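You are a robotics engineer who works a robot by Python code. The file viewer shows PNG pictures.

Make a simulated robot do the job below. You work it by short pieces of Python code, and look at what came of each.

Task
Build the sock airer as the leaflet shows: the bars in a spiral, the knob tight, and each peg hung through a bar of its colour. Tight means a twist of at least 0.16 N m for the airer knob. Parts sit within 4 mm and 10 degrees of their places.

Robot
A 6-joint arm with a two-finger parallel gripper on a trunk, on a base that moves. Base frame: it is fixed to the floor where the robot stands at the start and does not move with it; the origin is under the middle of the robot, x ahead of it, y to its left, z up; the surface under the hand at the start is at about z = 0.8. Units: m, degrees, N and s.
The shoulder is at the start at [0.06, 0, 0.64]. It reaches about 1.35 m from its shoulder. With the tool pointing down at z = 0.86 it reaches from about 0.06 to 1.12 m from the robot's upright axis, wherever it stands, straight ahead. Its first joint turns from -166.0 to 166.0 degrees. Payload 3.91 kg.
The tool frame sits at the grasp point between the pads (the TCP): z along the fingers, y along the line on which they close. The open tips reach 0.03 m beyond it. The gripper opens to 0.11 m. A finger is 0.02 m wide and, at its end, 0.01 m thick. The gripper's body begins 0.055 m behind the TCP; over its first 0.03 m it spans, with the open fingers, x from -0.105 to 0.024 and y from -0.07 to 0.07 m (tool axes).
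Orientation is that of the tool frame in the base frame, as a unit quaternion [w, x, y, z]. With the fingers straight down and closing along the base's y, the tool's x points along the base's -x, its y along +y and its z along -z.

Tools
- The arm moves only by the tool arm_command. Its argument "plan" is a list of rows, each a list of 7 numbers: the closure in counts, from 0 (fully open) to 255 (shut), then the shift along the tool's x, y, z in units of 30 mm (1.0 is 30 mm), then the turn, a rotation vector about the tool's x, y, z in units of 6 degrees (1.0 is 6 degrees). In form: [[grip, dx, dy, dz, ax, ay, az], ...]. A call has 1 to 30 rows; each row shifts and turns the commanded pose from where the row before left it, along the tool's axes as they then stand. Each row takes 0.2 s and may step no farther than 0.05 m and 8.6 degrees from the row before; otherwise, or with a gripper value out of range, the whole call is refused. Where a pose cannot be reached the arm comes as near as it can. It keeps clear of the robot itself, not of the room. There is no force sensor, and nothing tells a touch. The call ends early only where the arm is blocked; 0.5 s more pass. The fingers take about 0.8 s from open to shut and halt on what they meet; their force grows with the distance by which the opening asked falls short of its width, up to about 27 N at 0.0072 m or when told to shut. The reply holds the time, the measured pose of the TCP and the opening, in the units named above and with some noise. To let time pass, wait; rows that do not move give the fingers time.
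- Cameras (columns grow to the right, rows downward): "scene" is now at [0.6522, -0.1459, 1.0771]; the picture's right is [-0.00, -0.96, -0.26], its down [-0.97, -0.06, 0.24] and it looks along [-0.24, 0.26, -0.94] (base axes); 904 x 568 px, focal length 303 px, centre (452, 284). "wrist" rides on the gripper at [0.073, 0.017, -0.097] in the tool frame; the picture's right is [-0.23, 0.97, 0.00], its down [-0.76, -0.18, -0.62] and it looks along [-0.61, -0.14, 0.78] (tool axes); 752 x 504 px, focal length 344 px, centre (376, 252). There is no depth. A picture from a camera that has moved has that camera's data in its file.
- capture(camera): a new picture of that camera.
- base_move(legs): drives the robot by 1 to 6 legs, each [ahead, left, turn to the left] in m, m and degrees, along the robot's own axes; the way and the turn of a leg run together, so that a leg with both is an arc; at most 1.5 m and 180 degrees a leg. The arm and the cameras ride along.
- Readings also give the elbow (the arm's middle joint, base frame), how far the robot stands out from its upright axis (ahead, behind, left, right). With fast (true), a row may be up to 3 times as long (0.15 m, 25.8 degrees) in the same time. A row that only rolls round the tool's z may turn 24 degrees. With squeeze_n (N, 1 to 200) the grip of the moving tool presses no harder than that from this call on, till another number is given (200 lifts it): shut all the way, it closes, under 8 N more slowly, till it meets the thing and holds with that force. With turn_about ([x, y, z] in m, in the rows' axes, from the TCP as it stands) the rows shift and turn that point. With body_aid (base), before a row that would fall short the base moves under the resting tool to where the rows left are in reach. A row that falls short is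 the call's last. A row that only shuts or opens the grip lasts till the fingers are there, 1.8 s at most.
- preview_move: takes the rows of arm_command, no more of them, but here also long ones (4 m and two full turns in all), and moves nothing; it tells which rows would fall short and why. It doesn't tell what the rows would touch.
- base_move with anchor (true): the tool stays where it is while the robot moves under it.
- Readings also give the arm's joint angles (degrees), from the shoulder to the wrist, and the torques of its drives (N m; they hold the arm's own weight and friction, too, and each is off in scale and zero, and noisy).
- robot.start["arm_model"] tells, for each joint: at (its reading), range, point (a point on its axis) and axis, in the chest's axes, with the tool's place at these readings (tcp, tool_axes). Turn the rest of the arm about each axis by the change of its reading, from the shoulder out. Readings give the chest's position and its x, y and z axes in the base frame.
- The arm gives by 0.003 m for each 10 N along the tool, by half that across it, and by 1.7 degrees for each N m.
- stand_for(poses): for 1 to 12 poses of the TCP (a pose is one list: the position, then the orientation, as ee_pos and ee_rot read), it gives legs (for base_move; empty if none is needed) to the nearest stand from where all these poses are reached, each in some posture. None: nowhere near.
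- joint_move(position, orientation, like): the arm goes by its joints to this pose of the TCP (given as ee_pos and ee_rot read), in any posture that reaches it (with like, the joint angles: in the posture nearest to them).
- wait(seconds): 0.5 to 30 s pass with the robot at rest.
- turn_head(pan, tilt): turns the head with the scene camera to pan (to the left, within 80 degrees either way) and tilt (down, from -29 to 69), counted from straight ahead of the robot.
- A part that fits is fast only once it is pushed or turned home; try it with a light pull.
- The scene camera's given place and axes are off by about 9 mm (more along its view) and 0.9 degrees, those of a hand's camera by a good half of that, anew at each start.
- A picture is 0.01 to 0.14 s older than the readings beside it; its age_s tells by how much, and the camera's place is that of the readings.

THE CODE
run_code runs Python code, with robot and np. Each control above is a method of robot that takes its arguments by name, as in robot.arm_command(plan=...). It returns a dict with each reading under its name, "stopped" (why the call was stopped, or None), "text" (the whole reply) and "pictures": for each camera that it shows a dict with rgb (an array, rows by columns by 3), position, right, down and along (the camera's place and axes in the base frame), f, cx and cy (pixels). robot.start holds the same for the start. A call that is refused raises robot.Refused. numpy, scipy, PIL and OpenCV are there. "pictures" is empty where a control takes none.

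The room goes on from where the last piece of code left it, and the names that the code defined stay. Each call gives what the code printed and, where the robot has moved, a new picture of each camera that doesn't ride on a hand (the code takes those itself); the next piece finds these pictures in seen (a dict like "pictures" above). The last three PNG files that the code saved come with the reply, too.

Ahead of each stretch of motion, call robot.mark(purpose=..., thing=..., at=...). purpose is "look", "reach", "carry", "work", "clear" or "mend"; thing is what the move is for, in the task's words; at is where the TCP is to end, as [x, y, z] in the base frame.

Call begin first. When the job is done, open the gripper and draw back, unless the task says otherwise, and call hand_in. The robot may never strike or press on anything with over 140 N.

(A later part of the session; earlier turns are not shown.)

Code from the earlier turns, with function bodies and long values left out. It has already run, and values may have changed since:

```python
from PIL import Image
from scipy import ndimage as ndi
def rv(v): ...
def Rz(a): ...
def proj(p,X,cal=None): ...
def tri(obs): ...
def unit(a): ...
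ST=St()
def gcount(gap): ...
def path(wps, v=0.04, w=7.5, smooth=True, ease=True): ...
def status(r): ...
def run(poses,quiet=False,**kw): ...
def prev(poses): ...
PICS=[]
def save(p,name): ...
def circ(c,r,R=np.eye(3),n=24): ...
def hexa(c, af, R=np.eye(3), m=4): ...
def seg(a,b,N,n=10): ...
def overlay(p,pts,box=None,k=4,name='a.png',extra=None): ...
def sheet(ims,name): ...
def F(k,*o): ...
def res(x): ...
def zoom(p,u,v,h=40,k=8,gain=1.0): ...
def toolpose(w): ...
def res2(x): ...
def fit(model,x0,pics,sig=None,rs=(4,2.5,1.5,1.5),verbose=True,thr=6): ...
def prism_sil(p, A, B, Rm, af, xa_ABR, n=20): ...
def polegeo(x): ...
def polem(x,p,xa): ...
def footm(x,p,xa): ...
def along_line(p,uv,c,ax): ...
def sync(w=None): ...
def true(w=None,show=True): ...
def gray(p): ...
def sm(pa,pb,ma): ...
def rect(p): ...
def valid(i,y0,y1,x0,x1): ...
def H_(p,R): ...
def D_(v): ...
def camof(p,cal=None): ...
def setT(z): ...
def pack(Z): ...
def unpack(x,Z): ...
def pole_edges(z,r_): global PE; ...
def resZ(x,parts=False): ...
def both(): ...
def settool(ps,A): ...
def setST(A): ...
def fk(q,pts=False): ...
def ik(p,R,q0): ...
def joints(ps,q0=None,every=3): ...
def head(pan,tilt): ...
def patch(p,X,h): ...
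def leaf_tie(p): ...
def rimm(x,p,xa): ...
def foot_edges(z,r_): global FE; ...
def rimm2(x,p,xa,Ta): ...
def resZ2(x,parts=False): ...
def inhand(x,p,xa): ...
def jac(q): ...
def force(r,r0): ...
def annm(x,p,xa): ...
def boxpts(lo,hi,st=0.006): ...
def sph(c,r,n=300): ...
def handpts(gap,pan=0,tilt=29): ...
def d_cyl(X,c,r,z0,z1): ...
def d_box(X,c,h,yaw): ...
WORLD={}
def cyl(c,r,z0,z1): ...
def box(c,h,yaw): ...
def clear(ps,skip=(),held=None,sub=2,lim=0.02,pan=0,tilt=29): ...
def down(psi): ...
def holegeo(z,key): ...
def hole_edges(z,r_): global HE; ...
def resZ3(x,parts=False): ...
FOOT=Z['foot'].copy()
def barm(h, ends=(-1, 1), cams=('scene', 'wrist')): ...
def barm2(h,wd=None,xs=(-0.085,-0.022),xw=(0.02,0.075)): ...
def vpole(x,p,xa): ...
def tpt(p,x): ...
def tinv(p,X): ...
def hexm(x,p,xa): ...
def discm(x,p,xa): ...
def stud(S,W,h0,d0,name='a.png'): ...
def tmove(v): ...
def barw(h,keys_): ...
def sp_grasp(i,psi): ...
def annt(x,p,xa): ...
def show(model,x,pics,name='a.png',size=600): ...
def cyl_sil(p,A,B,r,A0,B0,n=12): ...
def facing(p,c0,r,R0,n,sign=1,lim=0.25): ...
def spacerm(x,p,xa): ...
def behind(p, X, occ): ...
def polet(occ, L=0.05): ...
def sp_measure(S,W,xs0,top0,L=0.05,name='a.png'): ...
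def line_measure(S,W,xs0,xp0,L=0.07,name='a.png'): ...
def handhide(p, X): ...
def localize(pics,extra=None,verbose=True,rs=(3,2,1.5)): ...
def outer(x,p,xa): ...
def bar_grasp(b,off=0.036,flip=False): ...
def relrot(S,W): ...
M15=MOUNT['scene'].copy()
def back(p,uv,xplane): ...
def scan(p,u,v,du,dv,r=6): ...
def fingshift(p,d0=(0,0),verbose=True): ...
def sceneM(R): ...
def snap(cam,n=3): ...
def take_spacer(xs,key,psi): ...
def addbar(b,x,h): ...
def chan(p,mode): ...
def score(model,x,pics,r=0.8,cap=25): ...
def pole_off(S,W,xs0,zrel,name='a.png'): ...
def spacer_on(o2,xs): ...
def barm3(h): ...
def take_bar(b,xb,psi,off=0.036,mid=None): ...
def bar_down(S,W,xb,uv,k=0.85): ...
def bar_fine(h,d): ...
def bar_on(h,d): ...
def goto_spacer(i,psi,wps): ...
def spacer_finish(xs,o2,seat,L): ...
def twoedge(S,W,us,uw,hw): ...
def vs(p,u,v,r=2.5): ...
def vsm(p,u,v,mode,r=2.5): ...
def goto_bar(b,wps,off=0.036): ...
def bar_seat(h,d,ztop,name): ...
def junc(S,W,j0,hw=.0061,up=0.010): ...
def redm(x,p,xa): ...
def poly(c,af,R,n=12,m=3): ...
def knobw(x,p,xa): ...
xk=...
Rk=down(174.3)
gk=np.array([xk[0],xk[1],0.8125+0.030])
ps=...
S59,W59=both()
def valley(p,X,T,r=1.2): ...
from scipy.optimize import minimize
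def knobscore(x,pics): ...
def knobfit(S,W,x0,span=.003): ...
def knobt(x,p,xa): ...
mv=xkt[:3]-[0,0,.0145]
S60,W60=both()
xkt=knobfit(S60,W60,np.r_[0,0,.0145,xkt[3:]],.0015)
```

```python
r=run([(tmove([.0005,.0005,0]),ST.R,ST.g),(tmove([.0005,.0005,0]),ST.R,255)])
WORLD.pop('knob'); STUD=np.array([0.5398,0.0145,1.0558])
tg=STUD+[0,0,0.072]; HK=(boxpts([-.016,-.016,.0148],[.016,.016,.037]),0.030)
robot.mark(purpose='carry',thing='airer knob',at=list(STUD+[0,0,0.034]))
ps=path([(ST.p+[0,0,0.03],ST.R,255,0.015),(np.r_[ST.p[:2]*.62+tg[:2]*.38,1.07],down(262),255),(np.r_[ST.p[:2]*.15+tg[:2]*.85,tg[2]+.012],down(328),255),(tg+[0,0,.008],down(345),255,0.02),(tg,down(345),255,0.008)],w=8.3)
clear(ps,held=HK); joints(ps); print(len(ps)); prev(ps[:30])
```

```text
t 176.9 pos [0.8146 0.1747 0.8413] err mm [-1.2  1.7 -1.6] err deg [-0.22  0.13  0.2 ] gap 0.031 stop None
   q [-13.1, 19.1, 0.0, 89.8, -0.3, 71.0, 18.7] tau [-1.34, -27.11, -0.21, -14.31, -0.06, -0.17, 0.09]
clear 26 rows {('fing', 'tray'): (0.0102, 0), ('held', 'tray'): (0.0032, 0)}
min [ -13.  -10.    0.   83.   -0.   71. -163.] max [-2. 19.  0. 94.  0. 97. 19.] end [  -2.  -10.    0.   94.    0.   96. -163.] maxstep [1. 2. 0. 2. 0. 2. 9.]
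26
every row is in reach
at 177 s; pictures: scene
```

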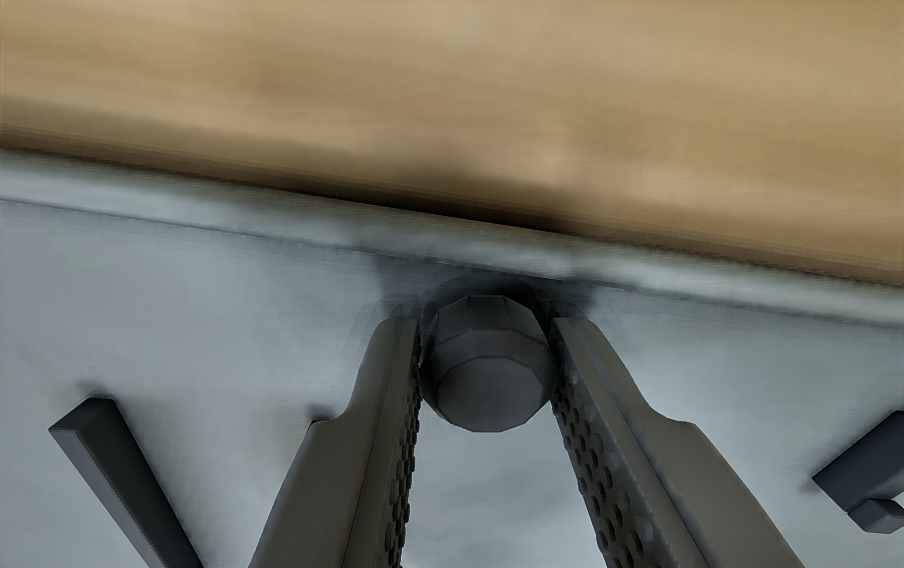

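```python
r=run(ps); print(r['text']); S61,W61=both()
fingshift(S61,(S61['M'][:2,3]-M15[:2,3])); print(S61['M'][:2,3]-M15[:2,3])
xkt=knobfit(S61,W61,np.r_[0.0007,0,.0148,0,0,0,.0229],.001); show(knobt,xkt,[S61,W61],size=450)
us=proj(S61,STUD); uw=proj(W61,STUD); print(us,uw)
sheet([zoom(S61,*us,h=30,k=11,gain=1.5),zoom(W61,*uw,h=22,k=15,gain=1.5)],'b.png'); save(W61,'c.png')
```

```text
t 183.0 pos [0.5392 0.015  1.1292] err mm [-0.6  0.5  1.4] err deg [-0.11  0.01  0.18] gap 0.031 stop None
   q [-1.8, -10.5, 0.0, 94.4, -0.1, 96.1, -163.4] tau [-1.37, -5.41, -0.35, -13.38, 0.06, -0.13, 0.22]
time_s: 183.0
ee_pos: [0.5392, 0.015, 1.1292]
ee_rot: [0.001, 0.992, -0.129, 0.0]
finger_gap: 0.031
joint angles: [-1.8, -10.5, 0.0, 94.4, -0.1, 96.1, -163.4]
joint torques: [-1.37, -5.41, -0.35, -13.38, 0.06, -0.13, 0.22]
elbow: [-0.0013, -0.0012, 1.2316]
joints allow a turn about the tool's z of: [330.0, 0.0]
robot x, y, heading: [0.0012, 0.0036, -0.1]
stands out: [0.633, 0.305, 0.305, 0.305]
chest position: [0.0617, 0.0, 0.6389]
chest axes: [[1.0, 0.0, -0.0021], [0.0, 1.0, 0.0], [0.0021, 0.0, 1.0]]
head pan, tilt: [0.0, 29.0]
cam shift mm [-1.25  1.16 -0.37] n 16 mad 0.207 psi -15
[-0.0014  0.001 ]
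[(342, [0.00054, 5e-05, 0.01435, 0.27346, 0.02244]), (342, [0.00056, 0.00017, 0.01433, 0.14097, 0.02265]), (342, [0.00056, 0.00017, 0.01433, 0.13746, 0.02265])]
[472.6866 280.1191] [373.4409 171.1455]
at 183 s; pictures: scene, a.png, b.png, c.png
```

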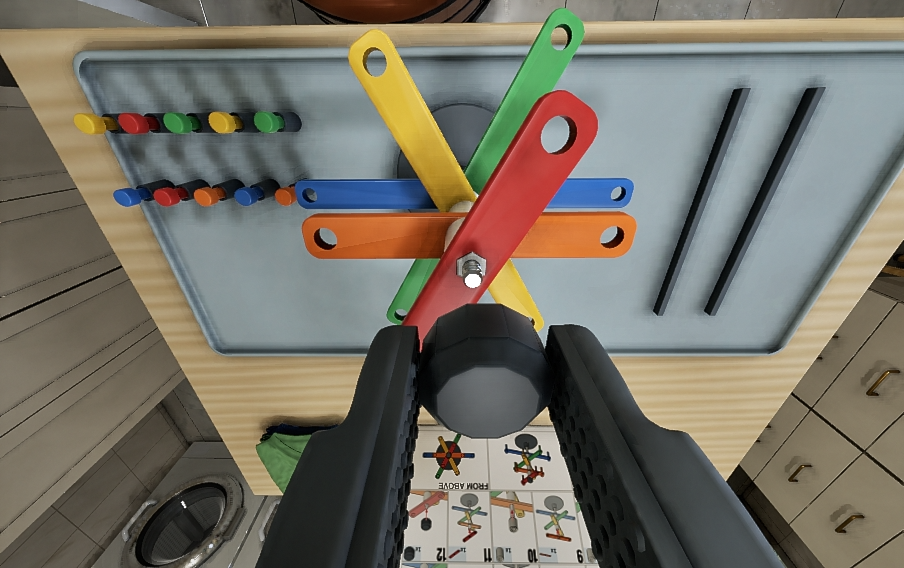

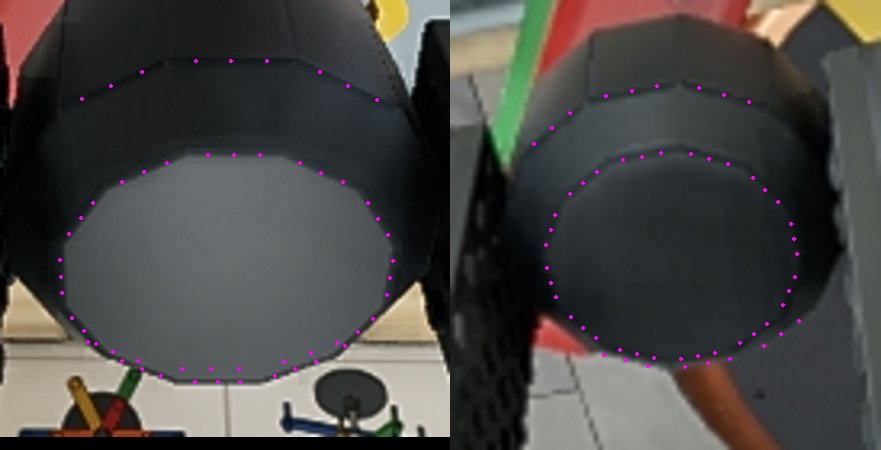

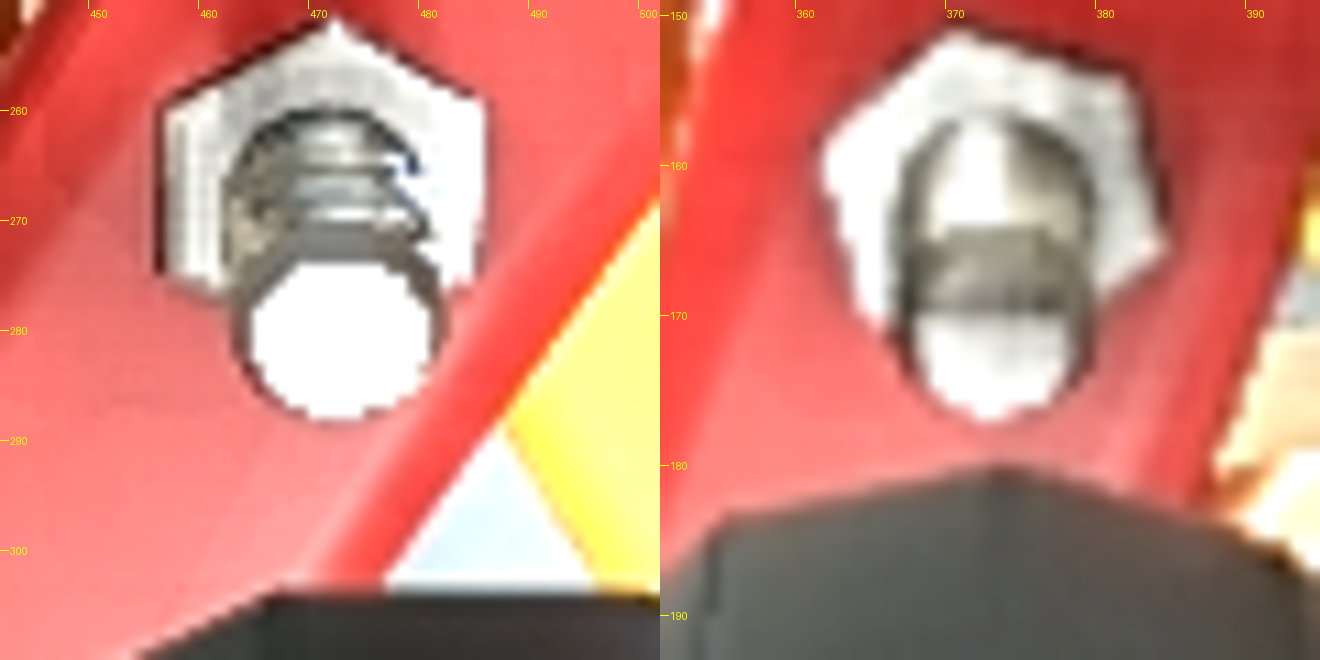

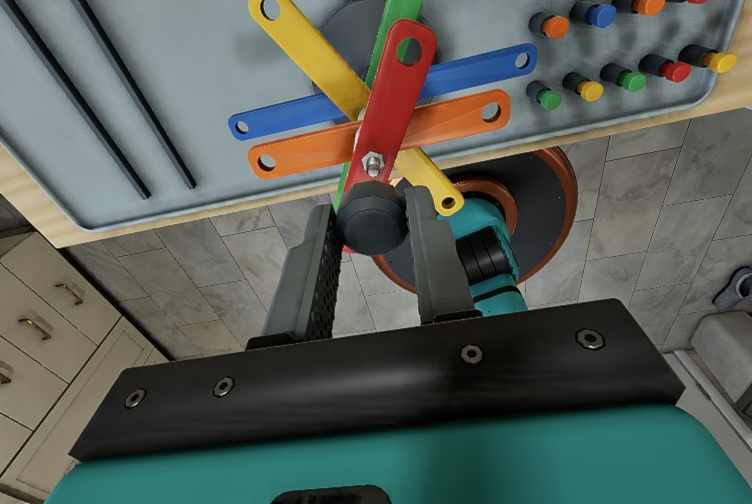

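```python
Xs,e=tri([(S61,np.array([473.1,281.0])),(W61,np.array([373.0,171.6]))]); ds=tinv(S61,Xs); print(ds*1000,e,Xs)
HH=dict(b=0.1303,g=0.1122,y=0.0942,o=0.0761,r=0.0581); ZB=dict(b=.8993,g=.9353,y=.9713,o=1.0073,r=1.0433); AB=dict(b=75,g=135,y=15,o=75,r=135)
def holew(x,p,xa): return [(*circ(x[:3],0.0058,n=28),1,'sat')]
LM={}
for b,e,pics in (('o',1,[S61,W61]),('o',-1,[S61,W61]),('r',1,[S61]),('r',-1,[W61])):
    x0=np.r_[Xs[:2],Xs[2]-(1.0558-ZB[b])]+e*HH[b]*unit(AB[b])
    x=fit(holew,x0,pics,sig=[.003,.003,.0002 if b=='r' else .002],rs=(5,3,1.5,1.5),verbose=False); LM[(b,e)]=(x,[p['cam'] for p in pics]); print(b,e,((x-x0)*1000).round(2))
def relocate(S,W,LM,guess=None):
    # world shift that fits the landmarks; returns the corrected tool pose
    def m(x,p,xa):
        out=[]
        for (c,cams) in LM.values():
            if p['cam'] in cams:
                c0=c+xa[:3]; X0=circ(c0,.0058,n=28)[0]; k=~handhide(p,X0)
                c1=Xs+rv(x[3:])@(c-Xs)+x[:3]; X,T,N=circ(c1,.0058,n=28)
                if k.sum()>8: out.append((X[k],T[k],N[k],1,'sat'))
        return out
    x=fit(m,np.zeros(6),[S,W],sig=[.002]*3+[.08,.08,.3],rs=(6,3,1.5,1.5)); return x
kb=xkt[:3]+[0,0,.022]; print('knob bottom',kb*1000)
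mv=ds-kb-[0,0,.002]; mv[:2]*=.7; r0=ST.last
r=run(path([(tmove(mv*[1,1,.6]),ST.R,255,0.012),(tmove(mv),ST.R,255,0.007)])); force(r,r0)
S62,W62=both(); x=relocate(S62,W62,LM); o=tinv(S62,Xs+x[:3])-kb; print('stud - knob bottom',o*1000); save(W62,'a.png')
```

```text
[ 0.7587  0.0059 72.7886] [np.float64(0.1), np.float64(0.1)] [0.5399 0.0147 1.0564]
o 1 [ 0.08 -0.23 -0.3 ]
o -1 [ 0.28 -0.02 -0.08]
r 1 [-0.66 -2.03  5.94]
r -1 [ 0.36 -0.23  0.08]
knob bottom [ 0.5401  0.0545 36.3502]
t 184.7 pos [0.5396 0.0147 1.0932] err mm [-0.4  0.2 -0.2] err deg [-0.1   0.13  0.18] gap 0.031 stop None
   q [-1.9, -11.0, 0.0, 98.5, -0.1, 92.4, -163.3] tau [-0.66, -5.43, 0.23, -13.22, 0.21, -0.12, 0.2]
   push N [-0.1  0.2 -0.2] dtau [ 0.71 -0.02  0.16  0.15  0.01 -0.02]
  x [9e-05, -0.00117, -0.00138, 0.12408, -0.33577, 0.111] 
  sd [4e-05, 5e-05, 6e-05, 0.05163, 0.07305, 0.03014] 
  n,mad [(79, 0.58), (83, 0.44)]
stud - knob bottom [0.2225 0.9346 1.8237]
at 185 s; pictures: scene, a.png
```

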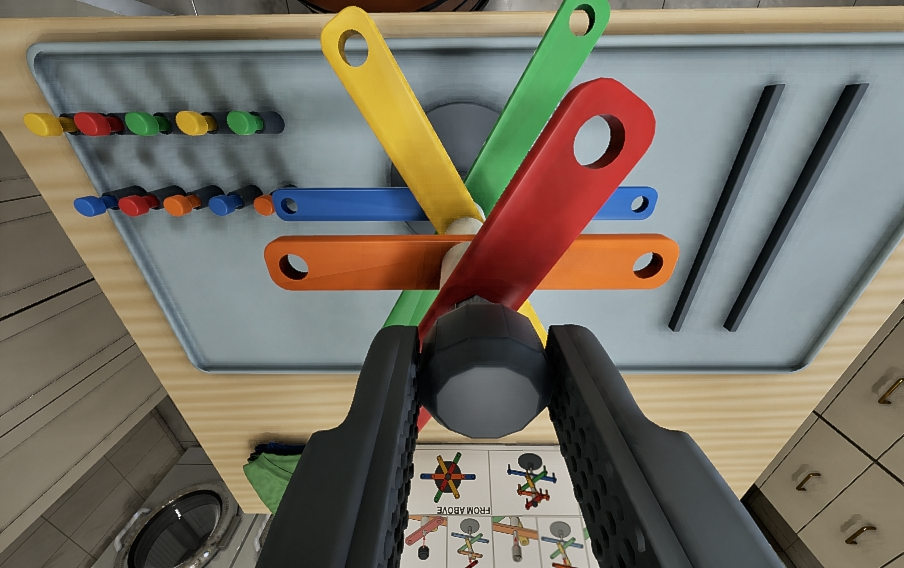

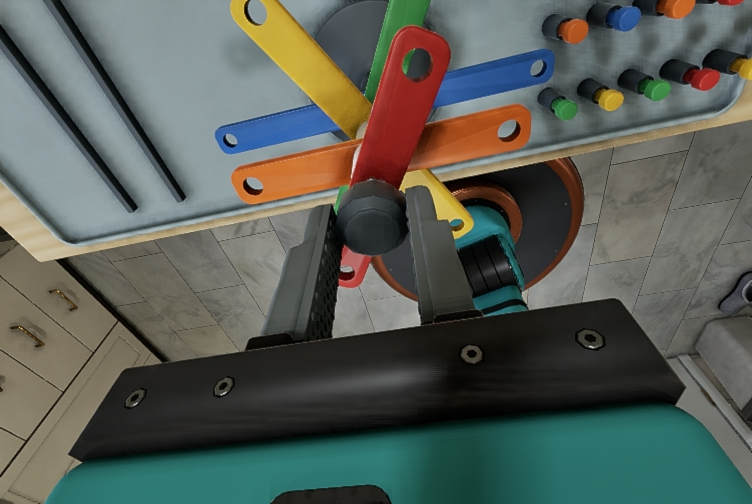

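```python
LM={}
for b,e,pics in (('o',1,[S61,W61]),('o',-1,[S61,W61]),('r',1,[S61]),('r',-1,[W61])):
    x0=np.r_[Xs[:2],Xs[2]-(1.0558-ZB[b])]+e*HH[b]*unit(AB[b])
    if b=='r':
        x=fit(lambda x,p,xa:[(*circ([x[0],x[1],x0[2]],x[2],n=28),1,'sat')],np.r_[x0[:2],.0058],pics,sig=[.003,.003,.001],rs=(5,3,1.5,1.5),verbose=False); c=np.r_[x[:2],x0[2]]
    else:
        x=fit(lambda x,p,xa:[(*circ(x[:3],x[3],n=28),1,'sat')],np.r_[x0,.0058],pics,sig=[.003,.003,.003,.001],rs=(5,3,1.5,1.5),verbose=False); c=x[:3]
    LM[(b,e)]=(c,[p['cam'] for p in pics]); print(b,e,((c-x0)*1000).round(2),x[-1])
def relocate(S,W,LM,verbose=True):
    def m(x,p,xa):
        out=[]
        for (c,cams) in LM.values():
            if p['cam'] in cams:
                c0=c+xa[:3]; X0=circ(c0,.0059,n=28)[0]; k=~handhide(p,X0)
                c1=Xs+Rz(x[3])@(c-Xs)+x[:3]; X,T,N=circ(c1,x[4],n=28)
                if k.sum()>8: out.append((X[k],T[k],N[k],1,'sat'))
        return out
    return fit(m,np.r_[0,0,0,0,.0059],[S,W],sig=[.002]*3+[.5,.0003],rs=(6,3,1.5,1.5),verbose=verbose)
x=relocate(S62,W62,LM); o=tinv(S62,Xs+x[:3])-kb; print('stud - knob bottom',o*1000)
```

```text
o 1 [-0.1  -0.39 -0.32] 0.0060205561838212315
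o -1 [ 0.34 -0.16 -0.05] 0.006038242950119556
r 1 [ 0.07 -0.35  0.  ] 0.006113417768272587
r -1 [ 0.11 -0.23  0.  ] 0.0060207508782382305
  x [0.00022, -0.00086, -0.00113, -0.00563, 0.00609] 
  sd [2e-05, 2e-05, 4e-05, 0.01873, 1e-05] 
  n,mad [(84, 0.14), (84, 0.29)]
stud - knob bottom [0.2741 0.5989 1.571 ]
at 185 s; pictures: none, as the robot has not moved
```

```python
def knobstate(S,W,show_=False):
    x=relocate(S,W,LM,False); o=tinv(S,Xs+x[:3])-kb; print('   stud - knob bottom mm',(o*1000).round(2),'airer yaw',round(x[3],2)); return o
r0=ST.last
r=run([(tmove([.0002,.0004,z_]),ST.R,255) for z_ in (.001,.0025,.004)]); f=force(r,r0)
S,W=both(); o=knobstate(S,W)
for it in range(4):
    if f[2]<-2.5 or o[2]<-0.009: break
    z0=o[2]; r=run([(tmove([0,0,z_]),ST.R,255) for z_ in (.001,.002)]); f=force(r,r0); S,W=both(); o=knobstate(S,W)
    if o[2]>z0-0.0009: break
save(W,'a.png')
```

```text
t 185.6 pos [0.5396 0.0145 1.0902] err mm [-0.4  0.4  0.8] err deg [-0.11  0.01  0.18] gap 0.031 stop None
   q [-1.8, -11.1, 0.0, 99.0, -0.1, 92.0, -163.3] tau [-0.36, -5.85, -0.13, -13.32, 0.12, -0.08, 0.08]
   push N [-0.3 -0.5  0.3] dtau [ 0.3  -0.42 -0.1  -0.09  0.04 -0.12]
   stud - knob bottom mm [ 0.17  0.35 -2.65] airer yaw 0.0
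t 186.3 pos [0.5392 0.0153 1.0896] err mm [-0.8  1.2  2.2] err deg [-0.11  0.01  0.18] gap 0.031 stop None
   q [-1.9, -11.1, 0.0, 99.1, -0.1, 91.9, -163.3] tau [-1.11, -5.04, 0.2, -13.09, -0.07, -0.12, 0.22]
   push N [ 0.1 -0.8 -0.4] dtau [-0.45  0.39  0.13 -0.28  0.    0.02]
   stud - knob bottom mm [ 0.2   0.47 -3.56] airer yaw 0.0
t 186.9 pos [0.5387 0.0145 1.0864] err mm [-1.3  0.4  1. ] err deg [-0.11  0.01  0.18] gap 0.031 stop None
   q [-1.8, -11.1, 0.0, 99.4, -0.1, 91.7, -163.4] tau [-0.13, -6.35, -0.06, -12.89, -0.01, -0.08, 0.15]
   push N [-0.5 -1.1  0. ] dtau [ 0.53 -0.92  0.33 -0.22  0.04 -0.05]
   stud - knob bottom mm [-0.09 -0.1  -5.86] airer yaw 0.01
t 187.3 pos [0.5387 0.0147 1.0864] err mm [-1.3  0.6  3. ] err deg [-0.11  0.01  0.18] gap 0.031 stop None
   q [-1.8, -11.1, 0.0, 99.4, -0.1, 91.6, -163.3] tau [-1.15, -2.89, -0.1, -11.86, 0.13, -0.15, 0.17]
   push N [ 0.6 -0.  -3.2] dtau [-0.49  2.54  1.36 -0.08 -0.03 -0.03]
   stud - knob bottom mm [-0.09 -0.08 -5.85] airer yaw 0.05
at 187 s; pictures: scene, a.png
```

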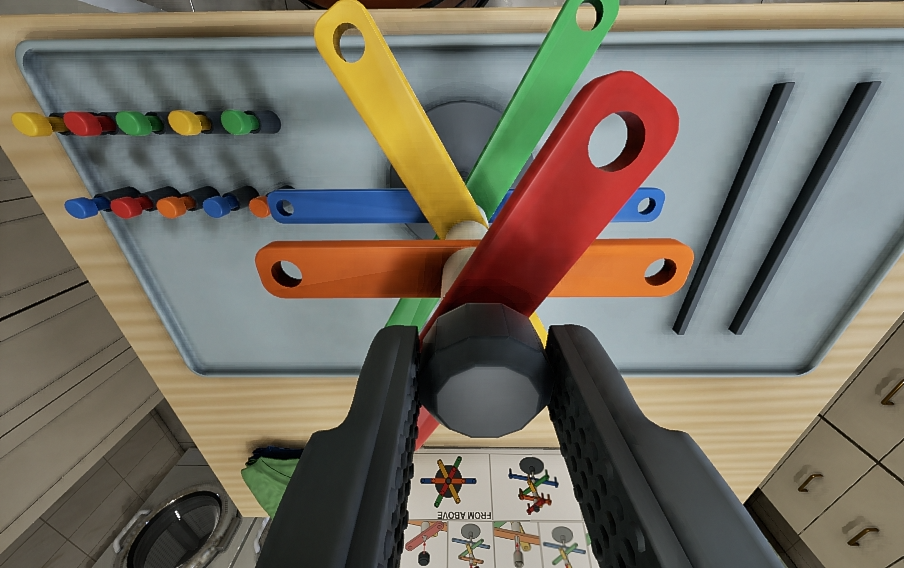

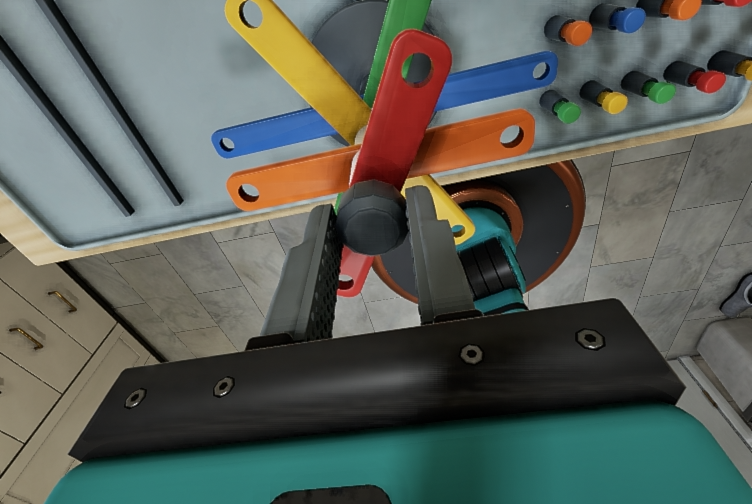

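```python
def roll(deg,grip,about=(0,0,0),step=20,dz=0,**kw):
    n=int(np.ceil(abs(deg)/step+(0.8 if abs(deg)>2*step else 0))); w=np.ones(n)
    if n>2: w[0]=w[-1]=.6
    w=w/w.sum()*deg; rows=[[float(grip),0,0,0,0,0,float(a/6)] for a in w]
    if np.any(about): kw['turn_about']=[float(a) for a in about]
    r=robot.arm_command(plan=rows,**kw); ST.last=r
    c=ST.p+ST.R@np.array(about); ST.R=ST.R@Rz(deg); ST.p=c-ST.R@np.array(about); ST.g=grip
    if r['stopped']: print('STOPPED',r['text'])
    status(r); return r
robot.mark(purpose='work',thing='airer knob',at=list(ST.p))
LM2={k:(c,['scene','wrist']) for k,(c,_) in LM.items()}
for b in 'y':
    for e in (1,-1): LM2[(b,e)]=(np.r_[Xs[:2],Xs[2]-(1.0558-ZB[b])]+e*HH[b]*unit(AB[b])+[.0001,-.0003,0],['scene','wrist'])
try:
    r=roll(120,255,about=(.00054,0,0))
except robot.Refused as e:
    print('refused',e)
force(r,r0); S63,W63=both(); x=relocate(S63,W63,LM2); o=tinv(S63,Xs+x[:3])-kb; print(o*1000)
xkt2=knobfit(S63,W63,xkt,.001); save(W63,'a.png')
```

```text
t 189.6 pos [0.5391 0.0154 1.0863] err mm [-1.8  1.1  2.9] err deg [-0.04  0.11  0.43] gap 0.031 stop None
   q [-1.9, -11.0, 0.0, 99.3, -0.1, 91.6, -43.7] tau [-0.32, -3.94, -0.27, -11.04, 0.41, -0.08, 0.08]
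   push N [-0.3  0.5 -3.8] dtau [ 0.34  1.49  2.18  0.2   0.04 -0.12]
  x [-0.00161, 0.00072, -0.00045, -0.40481, 0.00611] 
  sd [2e-05, 3e-05, 3e-05, 0.02099, 2e-05] 
  n,mad [(90, 0.29), (82, 0.43)]
[-0.0205  0.4687 -6.0079]
[(325, [0.00054, 0.00036, 0.01434, 0.32276, 0.02326]), (325, [0.00054, 0.00032, 0.01438, 0.18938, 0.02319]), (325, [0.00051, 0.00026, 0.01437, -0.03249, 0.02315])]
at 190 s; pictures: scene, a.png
```

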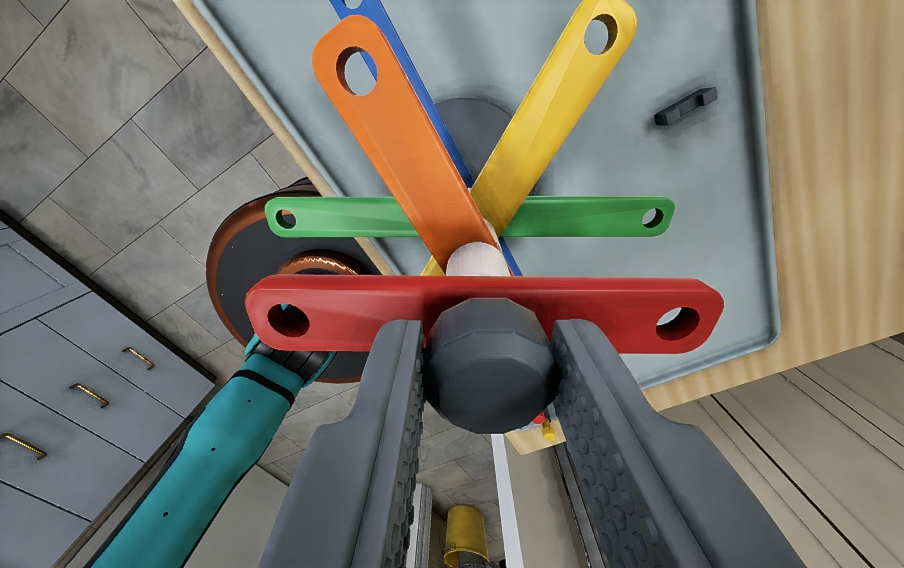

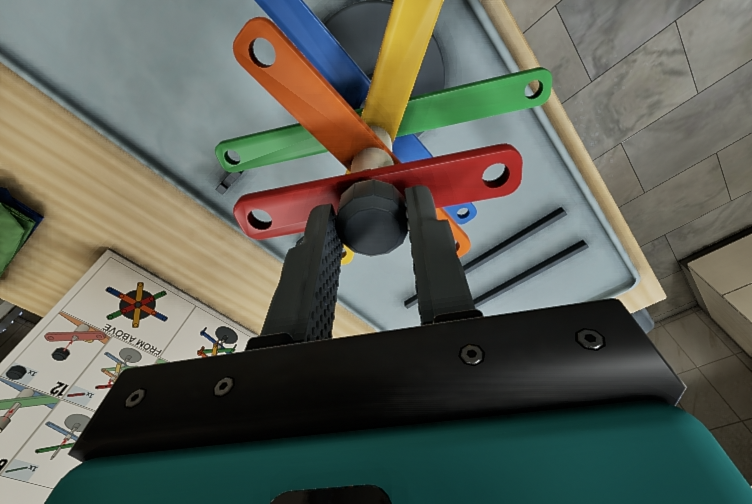

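```python
r=roll(210,255,about=(.00054,0,0)); force(r,r0)
S64,W64=both(); x=relocate(S64,W64,LM2); o=tinv(S64,Xs+x[:3])-kb; print(o*1000)
xkt2=knobfit(S64,W64,xkt,.001); save(W64,'a.png')
```

```text
t 192.6 pos [0.5388 0.0148 1.0862] err mm [-1.2  1.   2.8] err deg [ 0.01 -0.11  0.4 ] gap 0.031 stop None
   q [-1.8, -11.2, 0.0, 99.6, -0.1, 91.4, 166.4] tau [-0.35, -4.18, 0.0, -11.46, 0.33, 0.25, 0.22]
   push N [-1.6  0.2 -3.1] dtau [0.31 1.25 1.76 0.12 0.37 0.02]
  x [-0.00046, 0.00036, 0.00037, -0.09601, 0.00611] 
  sd [2e-05, 2e-05, 3e-05, 0.01768, 1e-05] 
  n,mad [(63, 0.12), (83, 0.24)]
[ 0.0902 -0.1008 -6.9327]
[(341, [0.00076, 7e-05, 0.01419, 0.55073, 0.02281]), (341, [0.00076, 8e-05, 0.01419, 0.55306, 0.0228]), (341, [0.00076, 7e-05, 0.01419, 0.53434, 0.02281])]
at 193 s; pictures: scene, a.png
```

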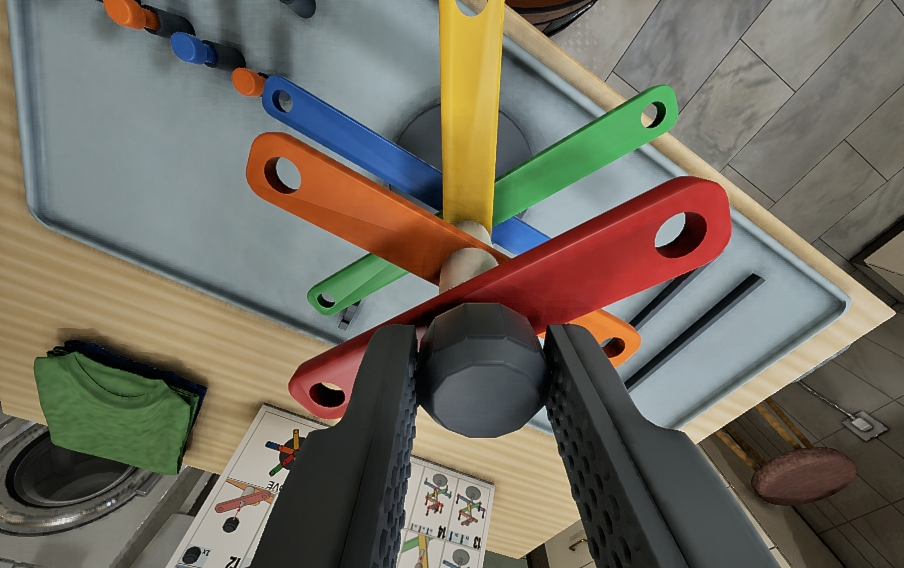

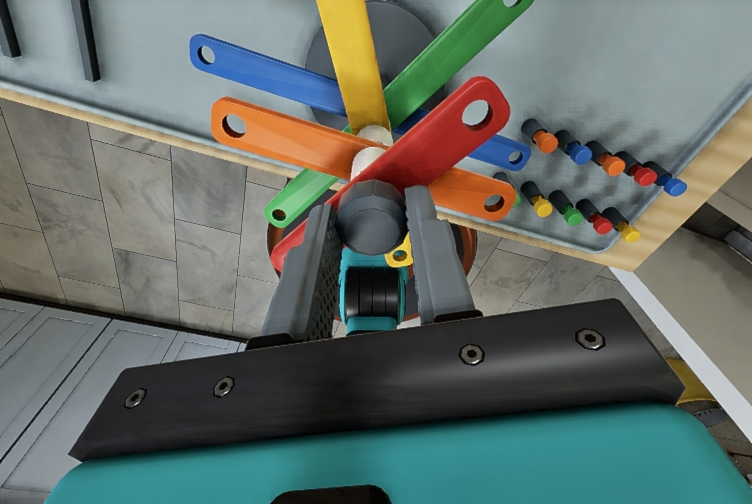

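```python
AB_=np.array([.00054,0,0])
def rollrows(deg,grip,step=22):
    n=int(np.ceil(abs(deg)/step+0.8)); w=np.ones(n); w[0]=w[-1]=.6; w=w/w.sum()*deg
    return [[float(grip),0,0,0,0,0,float(a/6)] for a in w]
def do_rows(rows,about=AB_,**kw):
    r=robot.arm_command(plan=rows,turn_about=[float(a) for a in about],**kw); ST.last=r
    c=ST.p+ST.R@about
    for row in rows: c=c+ST.R@(np.array(row[1:4])*.03); ST.R=ST.R@rv(np.array(row[4:])*6)
    ST.p=c-ST.R@about; ST.g=rows[-1][0]
    if r['stopped']: print('STOPPED',r['text'])
    status(r); return r
def knobdepth(z0):
    S,W=both(); x=relocate(S,W,LM2,False); k=knobfit(S,W,np.r_[.0005,0,z0,0,0,0,.0228],.001); o=tinv(S,Xs+x[:3])-k[:3]-[0,0,.022]
    print('   depth mm',round(-o[2]*1000,2),'off',(o[:2]*1000).round(2),'airer yaw',round(x[3],2),'shift',(x[:2]*1000).round(1)); return -o[2],k,S,W
go=gcount(0.043); zk=0.0132; DEP=[]
for i in range(3):
    do_rows([[go,0,0,0,0,0,0]]+rollrows(-330,go)+[[255,0,0,0,0,0,0]])
    do_rows([[255,0,0,0.0011/.03,0,0,1.0]]+rollrows(324,255))
    dep,k,S,W=knobdepth(zk); zk=k[2]; DEP.append(dep)
    if len(DEP)>1 and not(0.0006<DEP[-1]-DEP[-2]<0.002): break
    if dep>0.0105 or dep<0.0073: break
save(W,'a.png')
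```

```text
t 197.4 pos [0.5382 0.0144 1.0838] err mm [-1.8  0.3  0.4] err deg [0.   0.   0.41] gap 0.0299 stop None
   q [-1.8, -11.2, 0.0, 99.7, 0.0, 91.3, -163.6] tau [-0.62, -4.55, -0.49, -12.75, 0.49, -0.14, 0.14]
t 201.5 pos [0.5384 0.0143 1.0831] err mm [-1.6  0.5  0.8] err deg [-0.01  0.11  0.51] gap 0.0299 stop None
   q [-1.7, -11.2, 0.0, 99.9, 0.0, 91.3, 166.4] tau [-1.6, -5.25, -0.23, -12.48, 0.36, -0.15, 0.29]
[(333, [0.00116, -0.00016, 0.0129, 0.63557, 0.02294]), (333, [0.00118, -9e-05, 0.01288, 0.31216, 0.02302]), (332, [0.00115, -0.0001, 0.01288, 0.26904, 0.02295])]
   depth mm 8.33 off [-0.05  0.19] airer yaw 0.01 shift [-0.5 -0.1]
t 206.7 pos [0.5388 0.0147 1.0828] err mm [-1.2  0.6  0.5] err deg [-0.2   0.26  0.3 ] gap 0.03 stop None
   q [-1.9, -11.1, 0.0, 99.8, -0.2, 91.4, -163.5] tau [-0.87, -5.16, 0.09, -13.81, 0.22, -0.15, 0.2]
t 210.9 pos [0.5385 0.0145 1.0812] err mm [-1.5  0.7  0. ] err deg [-0.21 -0.14  0.17] gap 0.03 stop None
   q [-1.8, -11.2, 0.0, 100.1, -0.2, 91.0, 166.6] tau [-0.69, -7.0, -0.34, -14.97, 0.36, -0.17, 0.18]
[(332, [0.00077, 9e-05, 0.01249, 1.29543, 0.02257]), (332, [0.00077, 6e-05, 0.01249, 1.30825, 0.02261]), (332, [0.00078, 4e-05, 0.0125, 1.3566, 0.02265])]
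   depth mm 9.34 off [ 0.04 -0.01] airer yaw -0.09 shift [-0.5 -0.1]
t 215.9 pos [0.5399 0.016  1.0803] err mm [-0.1  1.9 -0.9] err deg [-0.1   0.13  0.07] gap 0.031 stop None
   q [-1.8, -11.1, 0.0, 99.9, 0.0, 91.2, -163.4] tau [-0.75, -5.25, -0.05, -13.09, 0.2, -0.06, 0.2]
t 220.4 pos [0.5399 0.0139 1.0804] err mm [-0.1  0.1  0.3] err deg [0.   0.   0.29] gap 0.031 stop None
   q [-1.8, -11.2, 0.0, 100.1, -0.1, 90.9, 166.6] tau [-0.35, -6.3, -0.11, -14.0, -0.16, 0.0, 0.18]
[(331, [0.00043, -0.00017, 0.01265, -0.0942, 0.02306]), (331, [0.00043, -0.00017, 0.01265, -0.08888, 0.02307]), (331, [0.0004, -0.00017, 0.01262, -0.10028, 0.02304])]
   depth mm 10.51 off [ 0.02 -0.03] airer yaw -0.1 shift [ 0.4 -0.5]
at 220 s; pictures: scene, a.png
```

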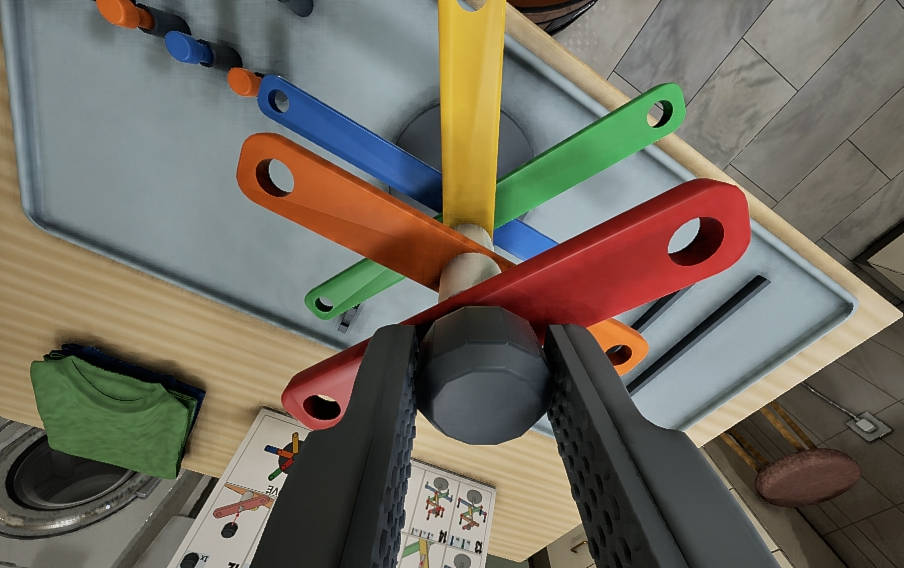

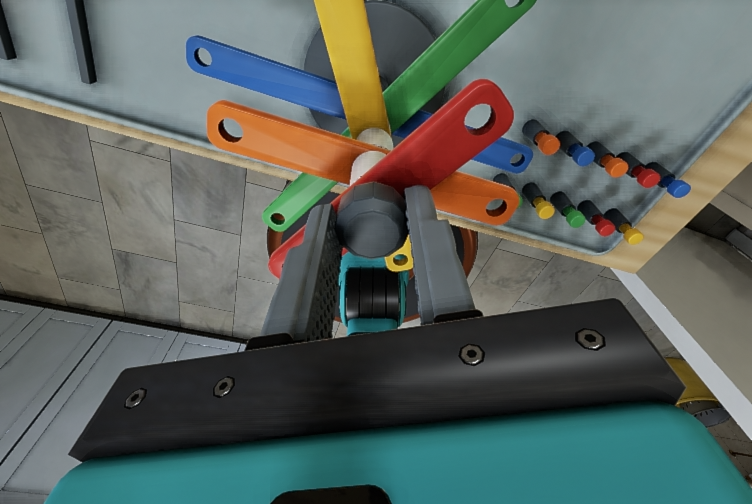

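```python
import inspect
dep,k,S,W=knobdepth(zk); save(S,'s.png'); save(W,'w.png')
```

```text
[(332, [0.00059, -6e-05, 0.0124, -2.01109, 0.02294]), (331, [0.00046, -0.00012, 0.01263, -0.23035, 0.02313]), (331, [0.00047, 1e-05, 0.01242, 1.15595, 0.02276])]
   depth mm 10.27 off [-0.14 -0.13] airer yaw -0.09 shift [ 0.4 -0.5]
at 220 s; pictures: s.png, w.png
```

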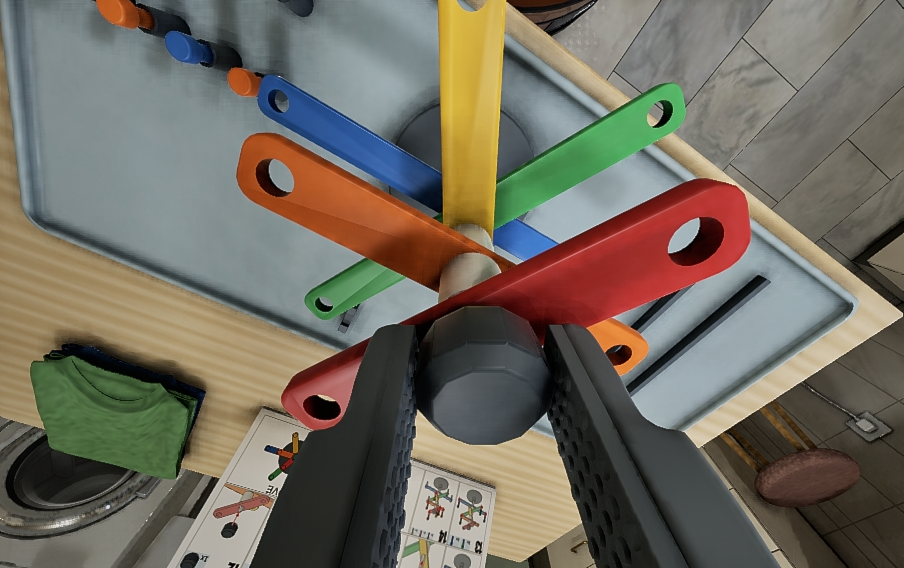

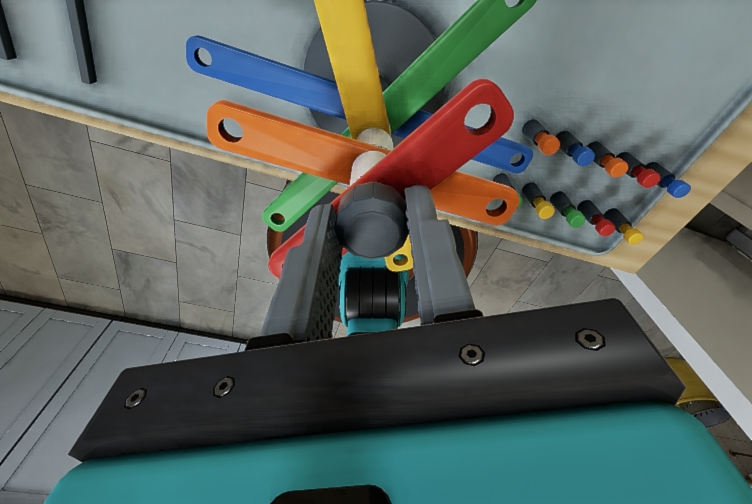

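```python
robot.mark(purpose='work',thing='airer knob',at=[0.5398,0.0143,1.079])
r=do_rows([[go,0,0,0,0,0,0]]+rollrows(-330,go)+[[255,0,0,0,0,0,0]])
r=do_rows([[255,0,0,0.0011/.03,0,0,1.0]]+rollrows(324,255))
dep,k,S,W=knobdepth(zk); save(S,'s.png'); save(W,'w.png')
```

```text
t 225.9 pos [0.5393 0.0145 1.0813] err mm [-0.7  0.4  1.2] err deg [0.   0.   0.07] gap 0.0302 stop None
   q [-1.8, -11.2, 0.0, 100.0, 0.0, 91.1, -163.3] tau [-1.44, -4.8, 0.02, -13.3, 0.17, -0.22, 0.06]
t 230.0 pos [0.5408 0.0151 1.0795] err mm [0.8 1.3 0.5] err deg [-0.21 -0.14  0.74] gap 0.0311 stop None
   q [-2.0, -11.2, 0.0, 100.3, -0.2, 90.7, 166.2] tau [-1.96, -5.15, -0.33, -13.66, 0.59, 0.36, 0.45]
[(330, [-0.00028, -0.00011, 0.01181, 1.3853, 0.02308]), (330, [-0.00027, -0.00011, 0.01181, 1.39862, 0.02309]), (328, [-0.00024, -9e-05, 0.01181, 0.32235, 0.02311])]
   depth mm 10.72 off [-0.13 -0.19] airer yaw -2.18 shift [0.5 0.5]
at 230 s; pictures: scene, s.png, w.png
```

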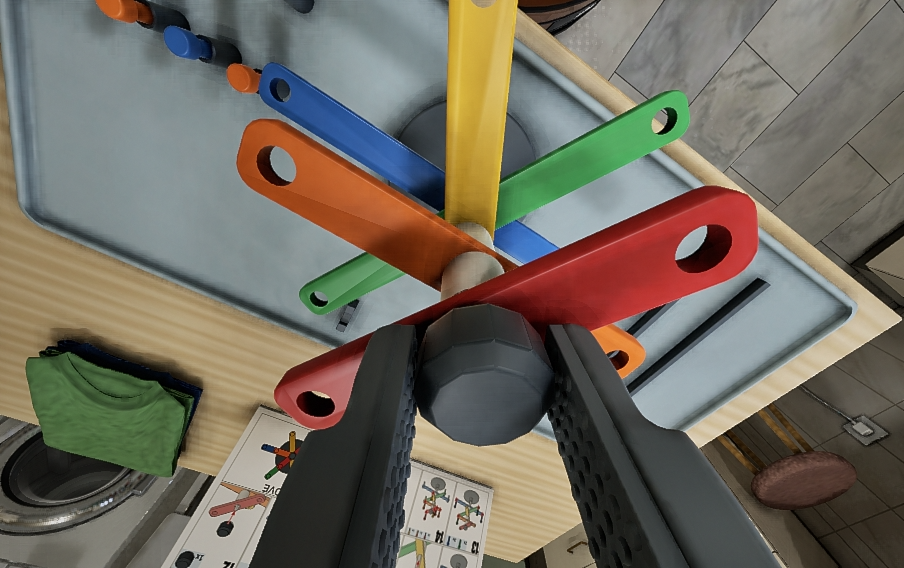

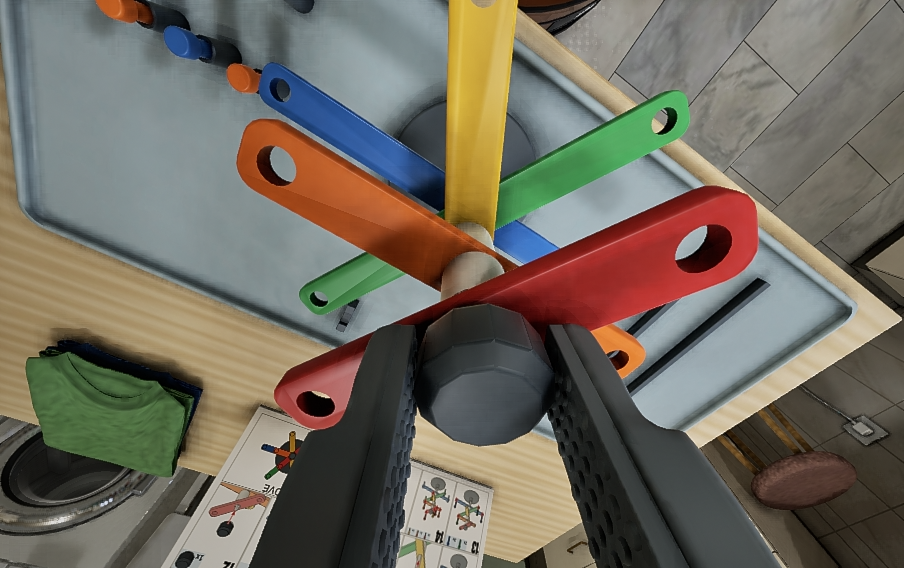

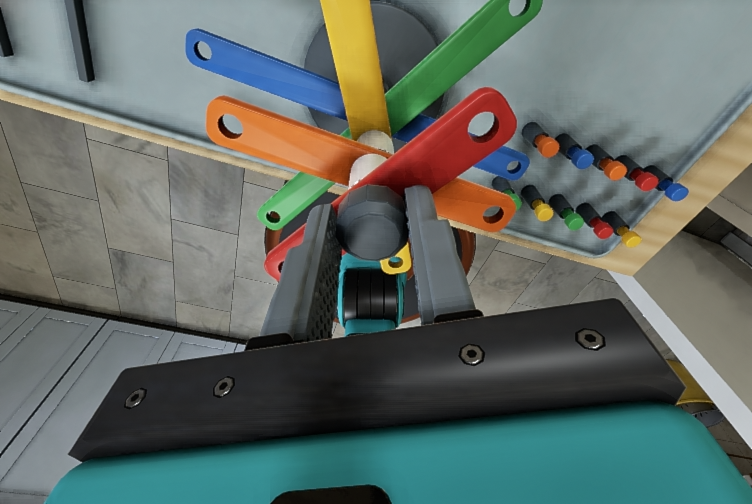

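```python
c=robot.capture(camera='wrist'); print([k for k in c])
rs=[robot.wait(seconds=0.5) for i in range(4)]
print([r['joint torques'] for r in rs]); print([r['joint angles'][6] for r in rs]); print([r['ee_pos'] for r in rs])
```

```text
['stopped', 'text', 'taken', 'pictures']
[[-1.7, -5.76, -0.37, -12.86, 0.59, 0.18, 0.61], [-0.72, -6.42, -0.13, -12.91, 0.57, 0.29, 0.48], [-1.84, -5.7, 0.8, -14.19, 0.5, 0.36, 0.57], [-0.83, -5.81, 0.61, -13.06, 0.57, 0.28, 0.5]]
[166.2, 166.2, 166.2, 166.2]
[[0.5408, 0.0151, 1.0795], [0.5408, 0.0151, 1.0795], [0.5408, 0.0151, 1.0795], [0.5408, 0.0151, 1.0795]]
at 232 s; pictures: scene
```

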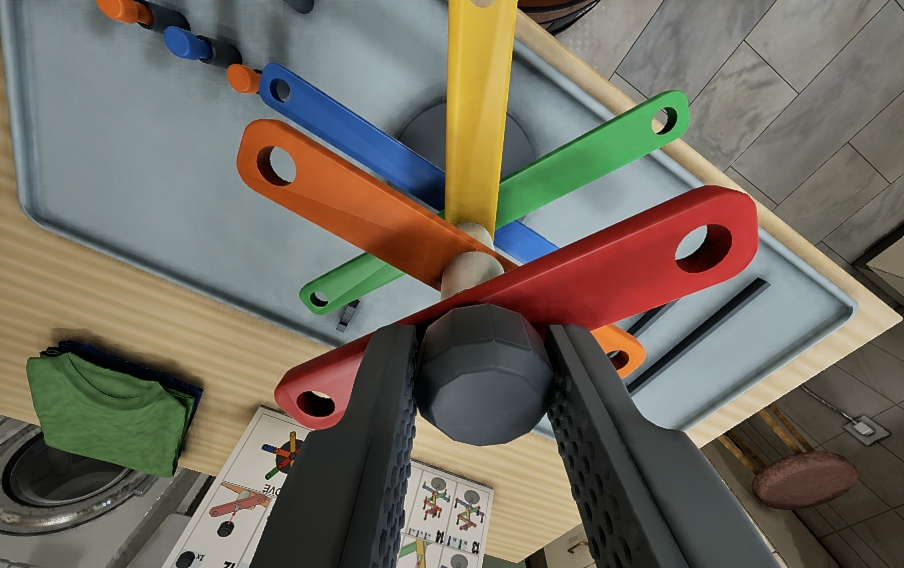

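```python
print(len(PICS),[ (p['id'],p['cam'],p['ee'].round(4).tolist()) for p in PICS[-8:]])
Sa,Wa,Sb,Wb=PICS[-4],PICS[-3],PICS[-2],PICS[-1]
def enh(p,b,k=3,g=6):
    a=p['rgb'][b[1]:b[3],b[0]:b[2]].astype(np.float32)
    import cv2
    l=a.mean(2); d=cv2.GaussianBlur(l,(0,0),1.2)-cv2.GaussianBlur(l,(0,0),8)
    im=Image.fromarray(np.clip(128+d*g*4,0,255).astype(np.uint8)).convert('RGB')
    return im.resize((im.width*k,im.height*k),Image.BICUBIC)
sheet([enh(Sa,(500,160,770,340)),enh(Sb,(500,160,770,340))],'a.png')
sheet([zoom(Sa,485,350,90,4,1.5),zoom(Sb,485,350,90,4,1.5)],'b.png')
sheet([zoom(Wa,372,190,70,5,1.5),zoom(Wb,372,190,70,5,1.5)],'c.png')
```

```text
183 [(175, 'scene', [0.5385, 0.0145, 1.0812]), (176, 'wrist', [0.5385, 0.0145, 1.0812]), (177, 'scene', [0.5399, 0.0139, 1.0804]), (178, 'wrist', [0.5399, 0.0139, 1.0804]), (179, 'scene', [0.5399, 0.0139, 1.0804]), (180, 'wrist', [0.5399, 0.0139, 1.0804]), (181, 'scene', [0.5408, 0.0151, 1.0795]), (182, 'wrist', [0.5408, 0.0151, 1.0795])]
at 232 s; pictures: a.png, b.png, c.png
```

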